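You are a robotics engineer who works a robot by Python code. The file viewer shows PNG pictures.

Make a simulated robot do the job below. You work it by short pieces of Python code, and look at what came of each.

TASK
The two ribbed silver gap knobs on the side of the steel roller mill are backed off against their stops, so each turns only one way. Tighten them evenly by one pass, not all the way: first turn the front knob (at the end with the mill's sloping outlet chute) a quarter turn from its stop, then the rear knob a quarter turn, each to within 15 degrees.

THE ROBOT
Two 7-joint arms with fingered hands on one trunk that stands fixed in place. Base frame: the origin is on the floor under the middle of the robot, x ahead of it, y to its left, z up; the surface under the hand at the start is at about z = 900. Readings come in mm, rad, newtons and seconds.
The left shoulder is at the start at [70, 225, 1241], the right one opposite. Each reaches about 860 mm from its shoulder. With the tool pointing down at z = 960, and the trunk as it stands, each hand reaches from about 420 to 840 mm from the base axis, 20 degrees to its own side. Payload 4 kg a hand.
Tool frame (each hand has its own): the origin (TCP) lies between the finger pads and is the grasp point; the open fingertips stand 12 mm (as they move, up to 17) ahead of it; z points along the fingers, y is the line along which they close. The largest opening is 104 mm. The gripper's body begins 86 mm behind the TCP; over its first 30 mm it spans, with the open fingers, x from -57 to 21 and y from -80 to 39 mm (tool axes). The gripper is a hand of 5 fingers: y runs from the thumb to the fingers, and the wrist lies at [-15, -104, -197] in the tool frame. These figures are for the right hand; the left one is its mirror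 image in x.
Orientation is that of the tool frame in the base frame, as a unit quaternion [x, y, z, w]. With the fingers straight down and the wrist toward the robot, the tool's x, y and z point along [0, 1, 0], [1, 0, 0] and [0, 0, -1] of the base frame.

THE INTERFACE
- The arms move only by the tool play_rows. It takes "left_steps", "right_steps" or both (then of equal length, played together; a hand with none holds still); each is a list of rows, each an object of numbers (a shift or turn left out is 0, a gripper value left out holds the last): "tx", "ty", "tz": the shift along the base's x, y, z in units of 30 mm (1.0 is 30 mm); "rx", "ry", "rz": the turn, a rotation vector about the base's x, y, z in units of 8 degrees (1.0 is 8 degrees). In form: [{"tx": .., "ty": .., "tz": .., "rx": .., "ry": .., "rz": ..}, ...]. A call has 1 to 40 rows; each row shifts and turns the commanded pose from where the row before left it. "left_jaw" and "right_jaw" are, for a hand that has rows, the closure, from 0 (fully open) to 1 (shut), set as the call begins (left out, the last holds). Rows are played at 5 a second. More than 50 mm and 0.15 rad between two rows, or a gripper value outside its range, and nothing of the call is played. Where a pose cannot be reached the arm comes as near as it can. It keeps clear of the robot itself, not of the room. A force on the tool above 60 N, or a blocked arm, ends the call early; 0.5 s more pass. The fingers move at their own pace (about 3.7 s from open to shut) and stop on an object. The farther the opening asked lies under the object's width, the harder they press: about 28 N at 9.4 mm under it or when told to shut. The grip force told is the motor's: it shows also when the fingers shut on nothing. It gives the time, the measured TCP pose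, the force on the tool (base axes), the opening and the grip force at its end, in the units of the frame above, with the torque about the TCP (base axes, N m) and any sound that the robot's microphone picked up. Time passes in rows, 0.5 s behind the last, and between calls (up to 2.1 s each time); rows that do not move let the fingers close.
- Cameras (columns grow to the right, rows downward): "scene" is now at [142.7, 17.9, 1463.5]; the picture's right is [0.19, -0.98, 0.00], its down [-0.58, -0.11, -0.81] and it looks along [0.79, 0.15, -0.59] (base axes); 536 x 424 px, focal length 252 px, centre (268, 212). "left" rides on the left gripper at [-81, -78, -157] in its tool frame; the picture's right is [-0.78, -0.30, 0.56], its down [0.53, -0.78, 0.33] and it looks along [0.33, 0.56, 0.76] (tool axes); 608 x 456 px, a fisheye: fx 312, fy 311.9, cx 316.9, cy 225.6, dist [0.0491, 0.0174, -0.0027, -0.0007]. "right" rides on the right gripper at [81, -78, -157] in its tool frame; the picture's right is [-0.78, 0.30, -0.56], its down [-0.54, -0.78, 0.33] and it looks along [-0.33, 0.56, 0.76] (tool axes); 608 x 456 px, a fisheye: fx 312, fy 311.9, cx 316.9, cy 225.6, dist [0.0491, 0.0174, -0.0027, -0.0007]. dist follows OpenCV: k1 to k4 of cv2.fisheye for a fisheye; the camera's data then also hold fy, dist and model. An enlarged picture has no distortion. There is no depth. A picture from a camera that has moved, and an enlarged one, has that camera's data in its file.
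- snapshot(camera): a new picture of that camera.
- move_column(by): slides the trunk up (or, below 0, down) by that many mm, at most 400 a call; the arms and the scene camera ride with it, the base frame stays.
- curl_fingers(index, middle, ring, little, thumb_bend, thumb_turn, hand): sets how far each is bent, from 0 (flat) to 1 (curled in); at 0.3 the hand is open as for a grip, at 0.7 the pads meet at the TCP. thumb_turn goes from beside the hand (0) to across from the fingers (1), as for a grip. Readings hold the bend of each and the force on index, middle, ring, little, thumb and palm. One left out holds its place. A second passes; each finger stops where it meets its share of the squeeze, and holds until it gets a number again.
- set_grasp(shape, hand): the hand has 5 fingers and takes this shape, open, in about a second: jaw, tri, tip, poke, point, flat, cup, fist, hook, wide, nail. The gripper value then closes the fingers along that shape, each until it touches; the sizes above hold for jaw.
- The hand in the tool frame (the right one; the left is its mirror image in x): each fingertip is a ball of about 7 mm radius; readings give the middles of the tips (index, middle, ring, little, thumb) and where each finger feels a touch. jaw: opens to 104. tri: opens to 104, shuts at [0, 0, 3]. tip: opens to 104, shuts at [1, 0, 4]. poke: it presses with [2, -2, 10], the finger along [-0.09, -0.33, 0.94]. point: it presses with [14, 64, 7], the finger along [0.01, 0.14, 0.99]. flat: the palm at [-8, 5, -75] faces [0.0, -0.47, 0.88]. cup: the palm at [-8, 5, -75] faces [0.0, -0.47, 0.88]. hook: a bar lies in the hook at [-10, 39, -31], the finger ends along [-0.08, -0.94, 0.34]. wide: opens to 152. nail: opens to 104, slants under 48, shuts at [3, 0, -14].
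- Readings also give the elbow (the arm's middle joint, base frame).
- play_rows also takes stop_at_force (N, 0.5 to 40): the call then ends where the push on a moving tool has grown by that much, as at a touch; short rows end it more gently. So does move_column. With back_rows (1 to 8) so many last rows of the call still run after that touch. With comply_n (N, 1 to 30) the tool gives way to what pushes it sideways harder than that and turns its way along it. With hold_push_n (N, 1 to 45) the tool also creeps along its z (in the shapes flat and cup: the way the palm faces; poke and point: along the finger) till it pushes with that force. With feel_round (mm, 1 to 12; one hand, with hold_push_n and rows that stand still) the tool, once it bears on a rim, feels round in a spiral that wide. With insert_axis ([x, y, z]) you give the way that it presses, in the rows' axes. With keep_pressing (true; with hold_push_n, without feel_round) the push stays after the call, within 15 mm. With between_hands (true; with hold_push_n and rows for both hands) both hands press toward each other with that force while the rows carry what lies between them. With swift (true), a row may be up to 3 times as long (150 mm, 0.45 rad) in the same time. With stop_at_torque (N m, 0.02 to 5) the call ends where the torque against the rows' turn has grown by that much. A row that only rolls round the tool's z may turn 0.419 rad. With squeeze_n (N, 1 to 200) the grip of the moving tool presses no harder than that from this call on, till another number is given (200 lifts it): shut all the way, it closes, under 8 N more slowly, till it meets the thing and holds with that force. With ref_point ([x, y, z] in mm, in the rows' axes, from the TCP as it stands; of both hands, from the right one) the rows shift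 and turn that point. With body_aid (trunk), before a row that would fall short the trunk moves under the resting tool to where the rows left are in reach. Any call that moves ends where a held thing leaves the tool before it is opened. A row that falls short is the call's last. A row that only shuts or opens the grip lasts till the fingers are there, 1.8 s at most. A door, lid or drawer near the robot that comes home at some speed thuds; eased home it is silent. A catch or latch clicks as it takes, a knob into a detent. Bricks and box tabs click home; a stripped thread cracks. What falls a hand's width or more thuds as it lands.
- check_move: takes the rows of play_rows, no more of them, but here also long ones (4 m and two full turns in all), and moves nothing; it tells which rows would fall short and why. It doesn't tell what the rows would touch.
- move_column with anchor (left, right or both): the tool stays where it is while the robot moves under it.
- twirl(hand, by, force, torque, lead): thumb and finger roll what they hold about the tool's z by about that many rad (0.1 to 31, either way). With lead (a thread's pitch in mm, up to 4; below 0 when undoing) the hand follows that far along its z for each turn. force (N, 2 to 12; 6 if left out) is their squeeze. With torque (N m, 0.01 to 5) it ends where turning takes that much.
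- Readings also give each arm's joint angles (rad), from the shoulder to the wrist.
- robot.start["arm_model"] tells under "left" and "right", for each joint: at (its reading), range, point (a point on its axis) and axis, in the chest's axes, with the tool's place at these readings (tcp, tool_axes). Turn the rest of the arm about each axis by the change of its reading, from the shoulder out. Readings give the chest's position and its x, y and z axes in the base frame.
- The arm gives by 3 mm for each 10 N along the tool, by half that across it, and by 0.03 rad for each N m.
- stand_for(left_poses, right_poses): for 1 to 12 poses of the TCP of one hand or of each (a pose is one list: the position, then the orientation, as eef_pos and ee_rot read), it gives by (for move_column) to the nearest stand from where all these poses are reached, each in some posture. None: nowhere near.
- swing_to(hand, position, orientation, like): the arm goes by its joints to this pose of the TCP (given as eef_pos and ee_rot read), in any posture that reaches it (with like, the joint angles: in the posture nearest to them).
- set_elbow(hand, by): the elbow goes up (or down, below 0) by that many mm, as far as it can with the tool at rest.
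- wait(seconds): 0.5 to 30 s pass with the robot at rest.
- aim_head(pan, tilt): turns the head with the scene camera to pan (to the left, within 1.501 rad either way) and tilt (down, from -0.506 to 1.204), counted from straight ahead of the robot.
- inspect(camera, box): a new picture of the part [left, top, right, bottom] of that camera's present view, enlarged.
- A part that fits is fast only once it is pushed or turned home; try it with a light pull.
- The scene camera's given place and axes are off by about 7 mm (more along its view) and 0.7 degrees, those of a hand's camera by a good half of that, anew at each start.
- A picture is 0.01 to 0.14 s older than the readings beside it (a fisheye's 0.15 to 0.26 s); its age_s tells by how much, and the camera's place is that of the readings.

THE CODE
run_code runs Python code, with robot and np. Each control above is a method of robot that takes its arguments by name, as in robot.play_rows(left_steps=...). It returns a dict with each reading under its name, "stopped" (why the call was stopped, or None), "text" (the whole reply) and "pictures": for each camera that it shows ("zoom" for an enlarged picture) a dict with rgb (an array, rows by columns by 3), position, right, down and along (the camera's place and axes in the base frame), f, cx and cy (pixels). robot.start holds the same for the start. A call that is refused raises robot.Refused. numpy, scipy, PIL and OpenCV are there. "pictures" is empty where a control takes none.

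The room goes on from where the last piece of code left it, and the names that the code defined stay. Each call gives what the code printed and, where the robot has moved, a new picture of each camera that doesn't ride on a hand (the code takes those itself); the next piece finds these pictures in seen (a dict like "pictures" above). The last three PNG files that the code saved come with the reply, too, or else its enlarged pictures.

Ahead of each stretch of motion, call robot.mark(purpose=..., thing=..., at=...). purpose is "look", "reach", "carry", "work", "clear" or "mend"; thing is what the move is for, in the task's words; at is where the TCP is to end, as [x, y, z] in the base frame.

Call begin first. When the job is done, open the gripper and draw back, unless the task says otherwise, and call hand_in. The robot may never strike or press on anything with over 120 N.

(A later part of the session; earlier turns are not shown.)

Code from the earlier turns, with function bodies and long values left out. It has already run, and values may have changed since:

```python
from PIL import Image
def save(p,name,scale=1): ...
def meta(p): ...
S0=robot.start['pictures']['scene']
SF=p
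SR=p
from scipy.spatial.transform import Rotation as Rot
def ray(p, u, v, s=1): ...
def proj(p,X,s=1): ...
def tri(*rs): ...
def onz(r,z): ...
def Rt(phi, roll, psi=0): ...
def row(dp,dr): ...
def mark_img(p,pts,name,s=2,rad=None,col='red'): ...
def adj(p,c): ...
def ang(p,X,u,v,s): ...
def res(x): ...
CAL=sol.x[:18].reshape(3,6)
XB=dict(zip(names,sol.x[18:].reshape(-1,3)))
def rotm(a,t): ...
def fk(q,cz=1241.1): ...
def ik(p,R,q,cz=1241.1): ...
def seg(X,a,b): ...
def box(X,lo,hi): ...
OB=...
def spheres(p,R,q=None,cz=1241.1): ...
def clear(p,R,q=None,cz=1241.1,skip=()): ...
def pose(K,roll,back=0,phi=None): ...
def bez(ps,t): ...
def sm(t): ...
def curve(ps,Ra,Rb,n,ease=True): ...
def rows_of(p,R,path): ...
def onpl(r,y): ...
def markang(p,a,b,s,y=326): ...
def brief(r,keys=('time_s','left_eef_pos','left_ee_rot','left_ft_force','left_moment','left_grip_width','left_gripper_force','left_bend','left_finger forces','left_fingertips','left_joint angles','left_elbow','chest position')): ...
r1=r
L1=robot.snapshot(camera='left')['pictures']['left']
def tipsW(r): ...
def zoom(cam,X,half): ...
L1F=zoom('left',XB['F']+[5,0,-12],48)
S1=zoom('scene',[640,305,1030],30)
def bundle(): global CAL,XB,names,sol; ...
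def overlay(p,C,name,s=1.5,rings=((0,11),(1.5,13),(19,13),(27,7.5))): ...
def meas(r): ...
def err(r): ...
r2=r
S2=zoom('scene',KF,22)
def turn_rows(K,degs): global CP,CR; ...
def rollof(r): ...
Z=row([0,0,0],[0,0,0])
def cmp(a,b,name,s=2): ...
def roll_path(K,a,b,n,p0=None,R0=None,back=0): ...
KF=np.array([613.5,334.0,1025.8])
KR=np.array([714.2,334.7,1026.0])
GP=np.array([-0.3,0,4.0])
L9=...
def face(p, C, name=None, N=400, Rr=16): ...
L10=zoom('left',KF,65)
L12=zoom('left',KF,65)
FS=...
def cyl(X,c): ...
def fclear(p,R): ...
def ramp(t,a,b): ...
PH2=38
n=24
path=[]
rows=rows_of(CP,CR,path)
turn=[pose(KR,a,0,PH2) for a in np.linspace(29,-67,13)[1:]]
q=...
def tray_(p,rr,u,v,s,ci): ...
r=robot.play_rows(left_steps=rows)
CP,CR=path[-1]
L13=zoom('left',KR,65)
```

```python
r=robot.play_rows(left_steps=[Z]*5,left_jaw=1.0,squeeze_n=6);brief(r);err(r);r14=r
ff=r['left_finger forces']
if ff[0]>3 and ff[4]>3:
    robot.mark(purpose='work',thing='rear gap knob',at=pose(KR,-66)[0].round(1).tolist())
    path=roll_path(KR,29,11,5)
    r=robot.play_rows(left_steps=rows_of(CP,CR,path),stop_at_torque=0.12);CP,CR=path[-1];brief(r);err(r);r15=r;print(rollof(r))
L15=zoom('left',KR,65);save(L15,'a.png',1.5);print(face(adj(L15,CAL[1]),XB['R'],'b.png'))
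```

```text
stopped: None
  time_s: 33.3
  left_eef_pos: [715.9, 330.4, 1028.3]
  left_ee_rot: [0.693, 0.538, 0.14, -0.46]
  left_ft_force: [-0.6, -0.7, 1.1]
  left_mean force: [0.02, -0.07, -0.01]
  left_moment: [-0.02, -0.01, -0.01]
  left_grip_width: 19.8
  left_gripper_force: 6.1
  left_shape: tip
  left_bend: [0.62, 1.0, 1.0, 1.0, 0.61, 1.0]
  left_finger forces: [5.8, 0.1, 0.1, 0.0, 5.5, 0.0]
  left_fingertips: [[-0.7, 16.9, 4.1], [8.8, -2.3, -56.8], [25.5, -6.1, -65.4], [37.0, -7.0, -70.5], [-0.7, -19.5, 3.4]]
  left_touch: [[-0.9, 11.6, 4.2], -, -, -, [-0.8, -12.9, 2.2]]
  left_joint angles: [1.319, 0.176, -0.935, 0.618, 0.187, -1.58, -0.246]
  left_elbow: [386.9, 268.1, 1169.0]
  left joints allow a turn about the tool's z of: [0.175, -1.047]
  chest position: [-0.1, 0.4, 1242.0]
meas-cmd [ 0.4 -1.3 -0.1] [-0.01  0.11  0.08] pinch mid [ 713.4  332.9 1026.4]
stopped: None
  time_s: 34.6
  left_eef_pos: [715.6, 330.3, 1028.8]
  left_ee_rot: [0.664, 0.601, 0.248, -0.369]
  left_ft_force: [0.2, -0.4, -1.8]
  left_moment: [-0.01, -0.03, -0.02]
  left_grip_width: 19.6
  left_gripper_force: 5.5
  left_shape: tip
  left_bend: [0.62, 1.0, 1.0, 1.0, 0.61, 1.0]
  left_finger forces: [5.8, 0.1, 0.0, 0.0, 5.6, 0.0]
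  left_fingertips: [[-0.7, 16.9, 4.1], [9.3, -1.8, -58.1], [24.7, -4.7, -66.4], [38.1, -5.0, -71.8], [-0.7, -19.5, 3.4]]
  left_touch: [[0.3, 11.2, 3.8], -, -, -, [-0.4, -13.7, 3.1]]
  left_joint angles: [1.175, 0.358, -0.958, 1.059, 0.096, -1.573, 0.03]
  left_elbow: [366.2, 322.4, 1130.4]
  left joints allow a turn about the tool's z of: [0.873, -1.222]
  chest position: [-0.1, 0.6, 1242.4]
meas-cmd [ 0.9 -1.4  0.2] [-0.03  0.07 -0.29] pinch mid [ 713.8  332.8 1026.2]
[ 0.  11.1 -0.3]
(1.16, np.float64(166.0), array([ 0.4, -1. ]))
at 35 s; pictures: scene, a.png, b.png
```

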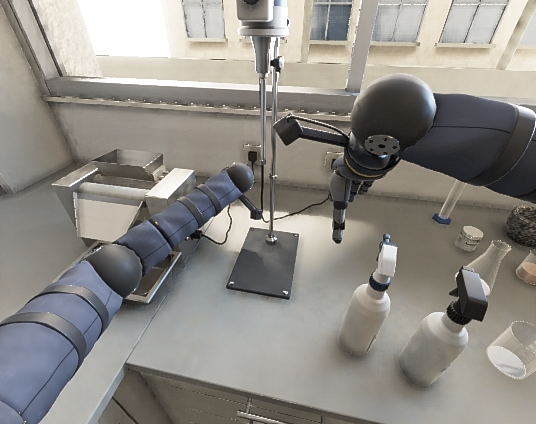

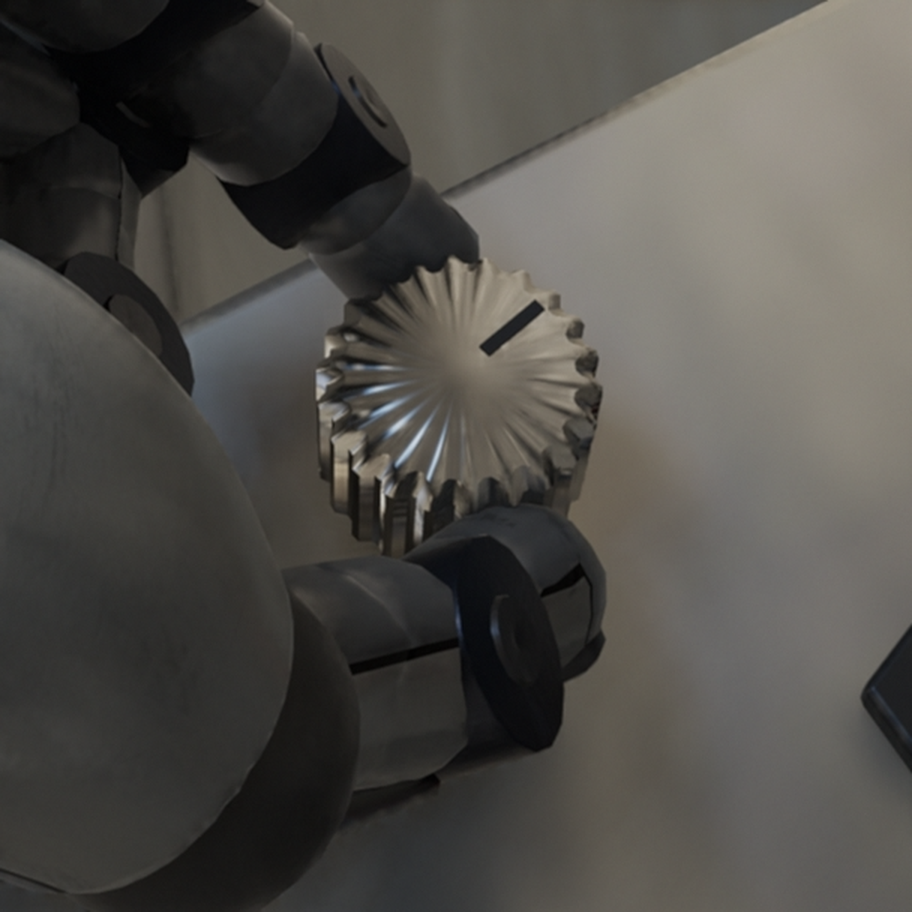

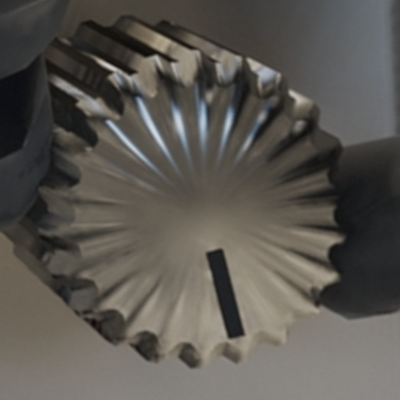

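```python
path=roll_path(KR,11,-66,16)
r=robot.play_rows(left_steps=rows_of(CP,CR,path),stop_at_torque=0.3);CP,CR=path[-1];brief(r);err(r);r16=r;print(rollof(r))
L16=zoom('left',KR,65);save(L16,'a.png',1.5);print(face(adj(L16,CAL[1]),XB['R'],'b.png'))
```

```text
stopped: None
  time_s: 38.1
  left_eef_pos: [712.8, 330.5, 1028.4]
  left_ee_rot: [0.367, 0.699, 0.608, 0.088]
  left_ft_force: [1.0, 0.6, -0.2]
  left_moment: [0.05, 0.02, -0.03]
  left_grip_width: 19.5
  left_gripper_force: 6.0
  left_shape: tip
  left_bend: [0.61, 1.0, 1.0, 1.0, 0.61, 1.0]
  left_finger forces: [6.1, 0.0, 0.0, 0.1, 5.2, 0.1]
  left_fingertips: [[0.1, 17.7, 3.4], [9.2, -2.6, -59.6], [24.7, -4.6, -64.3], [38.1, -5.0, -71.8], [1.9, -18.4, 1.7]]
  left_touch: [[0.5, 12.2, 4.3], -, -, -, [-1.0, -13.6, 3.5]]
  left_joint angles: [0.826, 0.475, -1.114, 1.244, -1.021, -1.461, 1.426]
  left_elbow: [297.3, 361.0, 1044.5]
  left joints allow a turn about the tool's z of: [3.84, -1.396]
  chest position: [-0.0, 0.4, 1242.3]
meas-cmd [ 1.1 -1.2  1.3] [ 0.3  -0.06 -0.45] pinch mid [ 713.4  333.1 1027.8]
[  0.  -66.1  -0.6]
(0.53, np.float64(92.0), array([2.5, 1.3]))
at 38 s; pictures: scene, a.png, b.png
```

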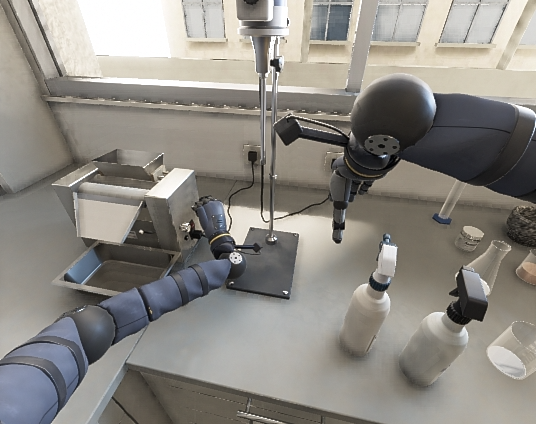

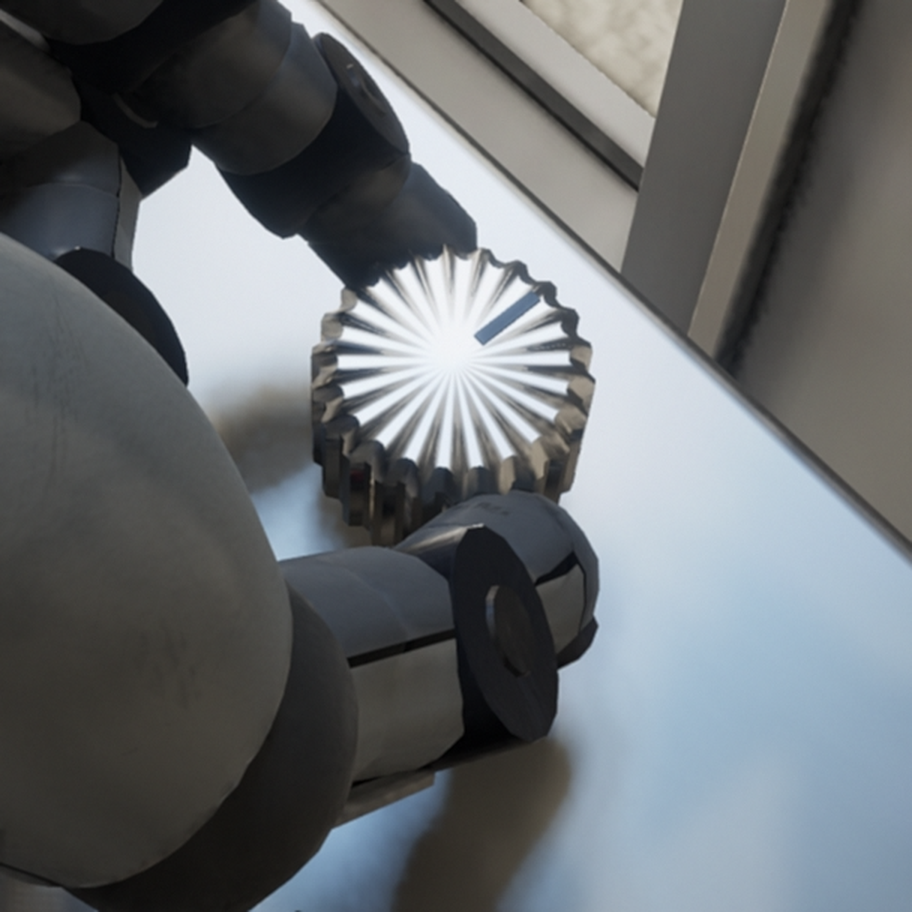

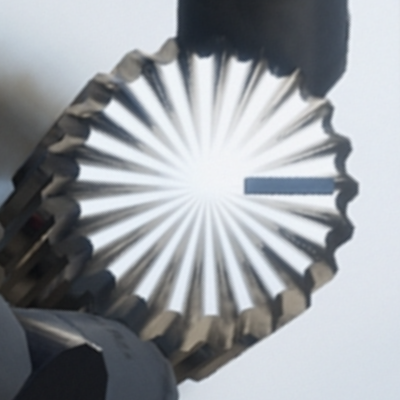

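```python
end=np.array([545,255,1100.]);Re=Rot.from_rotvec([0,0,np.radians(-18)])*Rt(38,-58)
path=curve([CP,CP+[0,-55,0],[690,260,1085],end],CR,Re,14)
rows=rows_of(CP,CR,path);q=np.array(r16['left_joint angles']);ok=True
FS0=FS.copy()
for i,(p,R) in enumerate(path):
    q,e=ik(p,R,q);o=min(31,14*(0.2*(i+1)+0.3));FS=FS0.copy();FS[[0,4],1]+=o;FS[[1,2],1]-=o;FS[3,1]-=.7*o
    c=clear(p,R,q,skip=('mill',));f=fclear(p,R);X=p+R.apply(FS[:,:3]);g=round(float((np.minimum(OB['plug'](X),OB['cord'](X))-FS[:,3]).min()))
    print(p.round(),q.round(2),c,f,g);ok&=c[0]>15 and min(f)>6 and g>8
FS=FS0
c=robot.check_move(left_steps=rows);print(c['text']);assert ok and 'every row is in reach' in c['text']
robot.mark(purpose='clear',thing='rear gap knob',at=end.tolist())
r=robot.play_rows(left_steps=[Z],left_jaw=0.58);print(r['left_grip_width'],r['left_finger forces'])
assert r['left_grip_width']>36
r=robot.play_rows(left_steps=rows,left_jaw=0.0);CP,CR=path[-1];brief(r);r17=r
LF=zoom('left',XB['F'],36);LR=zoom('left',XB['R'],36)
SFe=robot.inspect(camera='scene',box=[170,212,206,240])['pictures']['zoom'];SRe=robot.inspect(camera='scene',box=[182,192,218,220])['pictures']['zoom']
ims=[]
for p,ci,k in((SF,0,'F'),(SFe,0,'F'),(LF,1,'F'),(SR,0,'R'),(SRe,0,'R'),(LR,1,'R')):
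    print(k,face(adj(p,CAL[ci]),XB[k],'t.jpg'));ims.append(np.array(Image.open('t.jpg')))
Image.fromarray(np.vstack([np.hstack(ims[:3]),np.hstack(ims[3:])])).save('a.png')
save(zoom('left',[665,330,1010],90),'b.png',1.5)
cmp(S0,robot.snapshot(camera='scene')['pictures']['scene'],'c.png')
```

```text
[ 712.  329. 1027.] [ 0.82  0.48 -1.11  1.25 -1.02 -1.46  1.42] (22, 'plate', 'cam') [41.9, 10.9, 13.7, 9.3] 14
[ 712.  323. 1028.] [ 0.82  0.47 -1.12  1.26 -1.01 -1.46  1.41] (23, 'plate', 'cam') [42.3, 14.2, 16.0, 15.5] 12
[ 711.  314. 1029.] [ 0.82  0.47 -1.12  1.29 -1.01 -1.46  1.39] (25, 'plate', 'cam') [44.1, 19.8, 21.3, 24.3] 14
[ 708.  303. 1033.] [ 0.82  0.48 -1.12  1.33 -1.   -1.45  1.36] (29, 'plate', 'cam') [47.8, 25.1, 28.7, 34.2] 18
[ 704.  293. 1039.] [ 0.82  0.5  -1.13  1.39 -0.99 -1.45  1.33] (36, 'plate', 'cam') [53.1, 32.3, 37.0, 44.1] 25
[ 695.  283. 1048.] [ 0.81  0.52 -1.13  1.47 -0.97 -1.45  1.28] (46, 'plate', 'cam') [53.5, 41.6, 45.6, 53.1] 35
[ 683.  275. 1058.] [ 0.8   0.56 -1.13  1.57 -0.95 -1.45  1.23] (55, 'tray', 'fore') [49.6, 54.0, 52.9, 60.4] 46
[ 665.  268. 1068.] [ 0.79  0.6  -1.13  1.69 -0.92 -1.46  1.18] (63, 'tray', 'fore') [44.3, 70.6, 59.6, 65.8] 57
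[ 643.  263. 1078.] [ 0.77  0.65 -1.12  1.81 -0.9  -1.48  1.13] (75, 'tray', 'fore') [45.6, 91.9, 71.2, 69.5] 72
[ 617.  260. 1087.] [ 0.74  0.7  -1.13  1.93 -0.89 -1.51  1.08] (89, 'table', 'fore') [49.1, 116.4, 88.7, 71.9] 92
[ 591.  257. 1093.] [ 0.72  0.75 -1.13  2.05 -0.88 -1.54  1.05] (91, 'table', 'fore') [61.1, 141.4, 109.3, 73.2] 114
[ 568.  256. 1097.] [ 0.69  0.79 -1.14  2.14 -0.88 -1.57  1.02] (93, 'table', 'fore') [77.2, 163.4, 129.0, 73.9] 135
[ 551.  255. 1099.] [ 0.67  0.81 -1.14  2.21 -0.89 -1.59  1.01] (95, 'table', 'fore') [90.4, 175.7, 143.5, 74.1] 149
[ 545.  255. 1100.] [ 0.66  0.82 -1.15  2.23 -0.89 -1.6   1.  ] (95, 'table', 'fore') [95.6, 180.4, 149.0, 74.2] 155
every row is in reach
left fingertips at the last pose, as now bent (base frame): [[557.0, 253.0, 1114.0], [497.0, 227.0, 1122.0], [484.0, 236.0, 1128.0], [474.0, 242.0, 1135.0], [537.0, 259.0, 1085.0]]
44.7 [0.1, 0.1, 0.0, 0.0, 0.0, 0.1]
stopped: None
  time_s: 42.8
  left_eef_pos: [544.0, 255.1, 1100.9]
  left_ee_rot: [0.511, 0.635, 0.565, 0.125]
  left_ft_force: [0.3, 0.2, -0.3]
  left_moment: [0.0, 0.01, -0.03]
  left_grip_width: 91.3
  left_gripper_force: 0.1
  left_shape: tip
  left_bend: [0.32, 0.93, 0.95, 0.96, 0.34, 0.97]
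  left_finger forces: [0.0, 0.0, 0.0, 0.0, 0.0, 0.0]
  left_fingertips: [[0.1, 58.6, 2.2], [8.8, -3.9, -46.6], [25.2, -7.4, -55.6], [36.0, -7.9, -62.2], [0.3, -59.1, 1.3]]
  left_joint angles: [0.656, 0.819, -1.136, 2.229, -0.892, -1.597, 0.993]
  left_elbow: [222.2, 451.3, 1057.9]
  left joints allow a turn about the tool's z of: [4.538, -2.269]
  chest position: [-0.3, 0.4, 1242.1]
F (0.81, np.float64(181.0), array([0.6, 0.3]))
F (0.22, np.float64(207.0), array([ 1.1, -0.3]))
F (0.52, np.float64(295.0), array([-2. ,  1.9]))
R (0.95, np.float64(179.0), array([ 1. , -0.6]))
R (0.7, np.float64(138.0), array([2.6, 1. ]))
R (0.45, np.float64(283.0), array([-2.1,  0.7]))
at 46 s; pictures: scene, a.png, b.png, c.png
```

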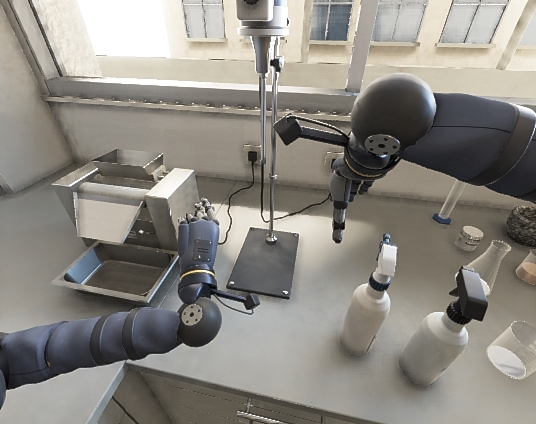

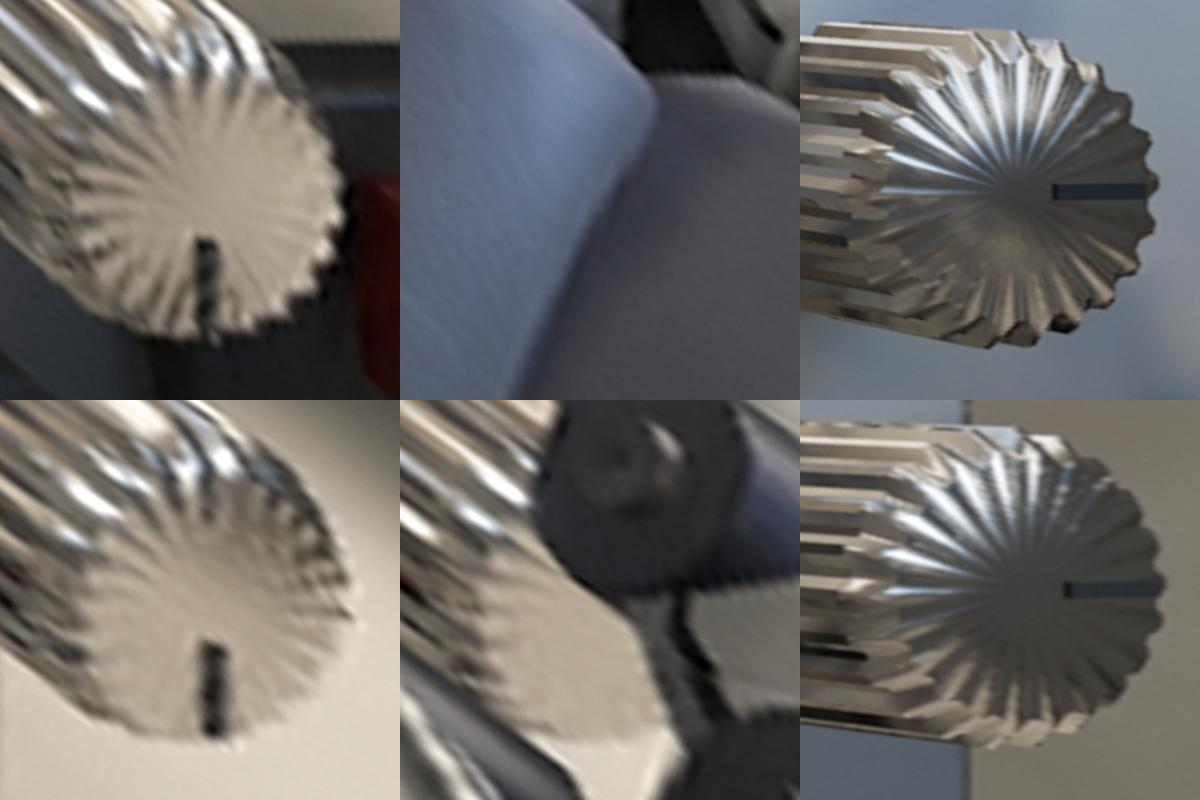

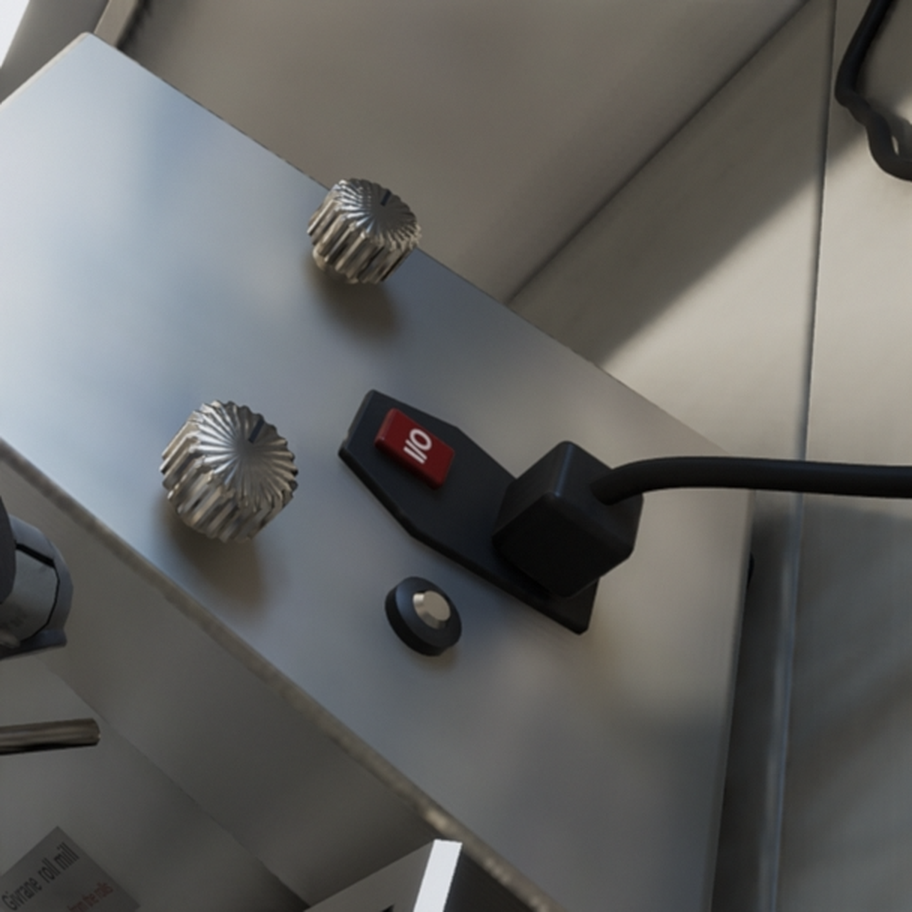

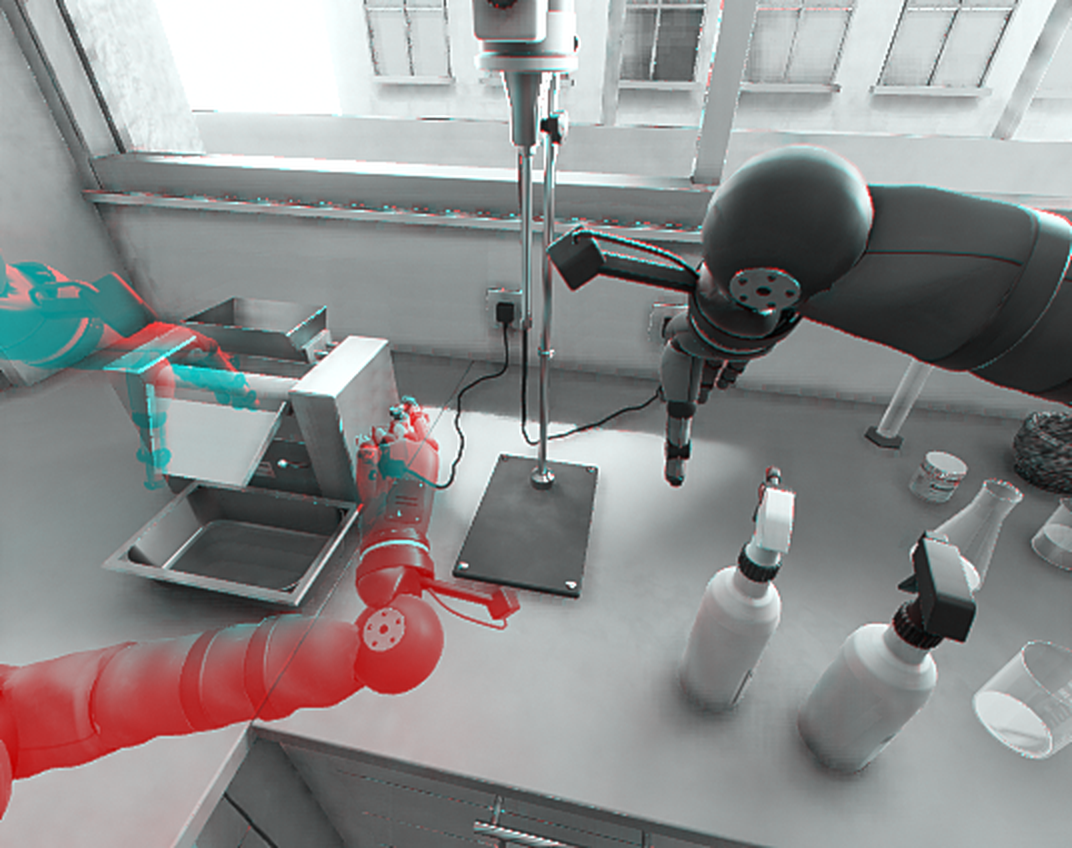

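Request:
hand_in()

```text
Handed in.
```

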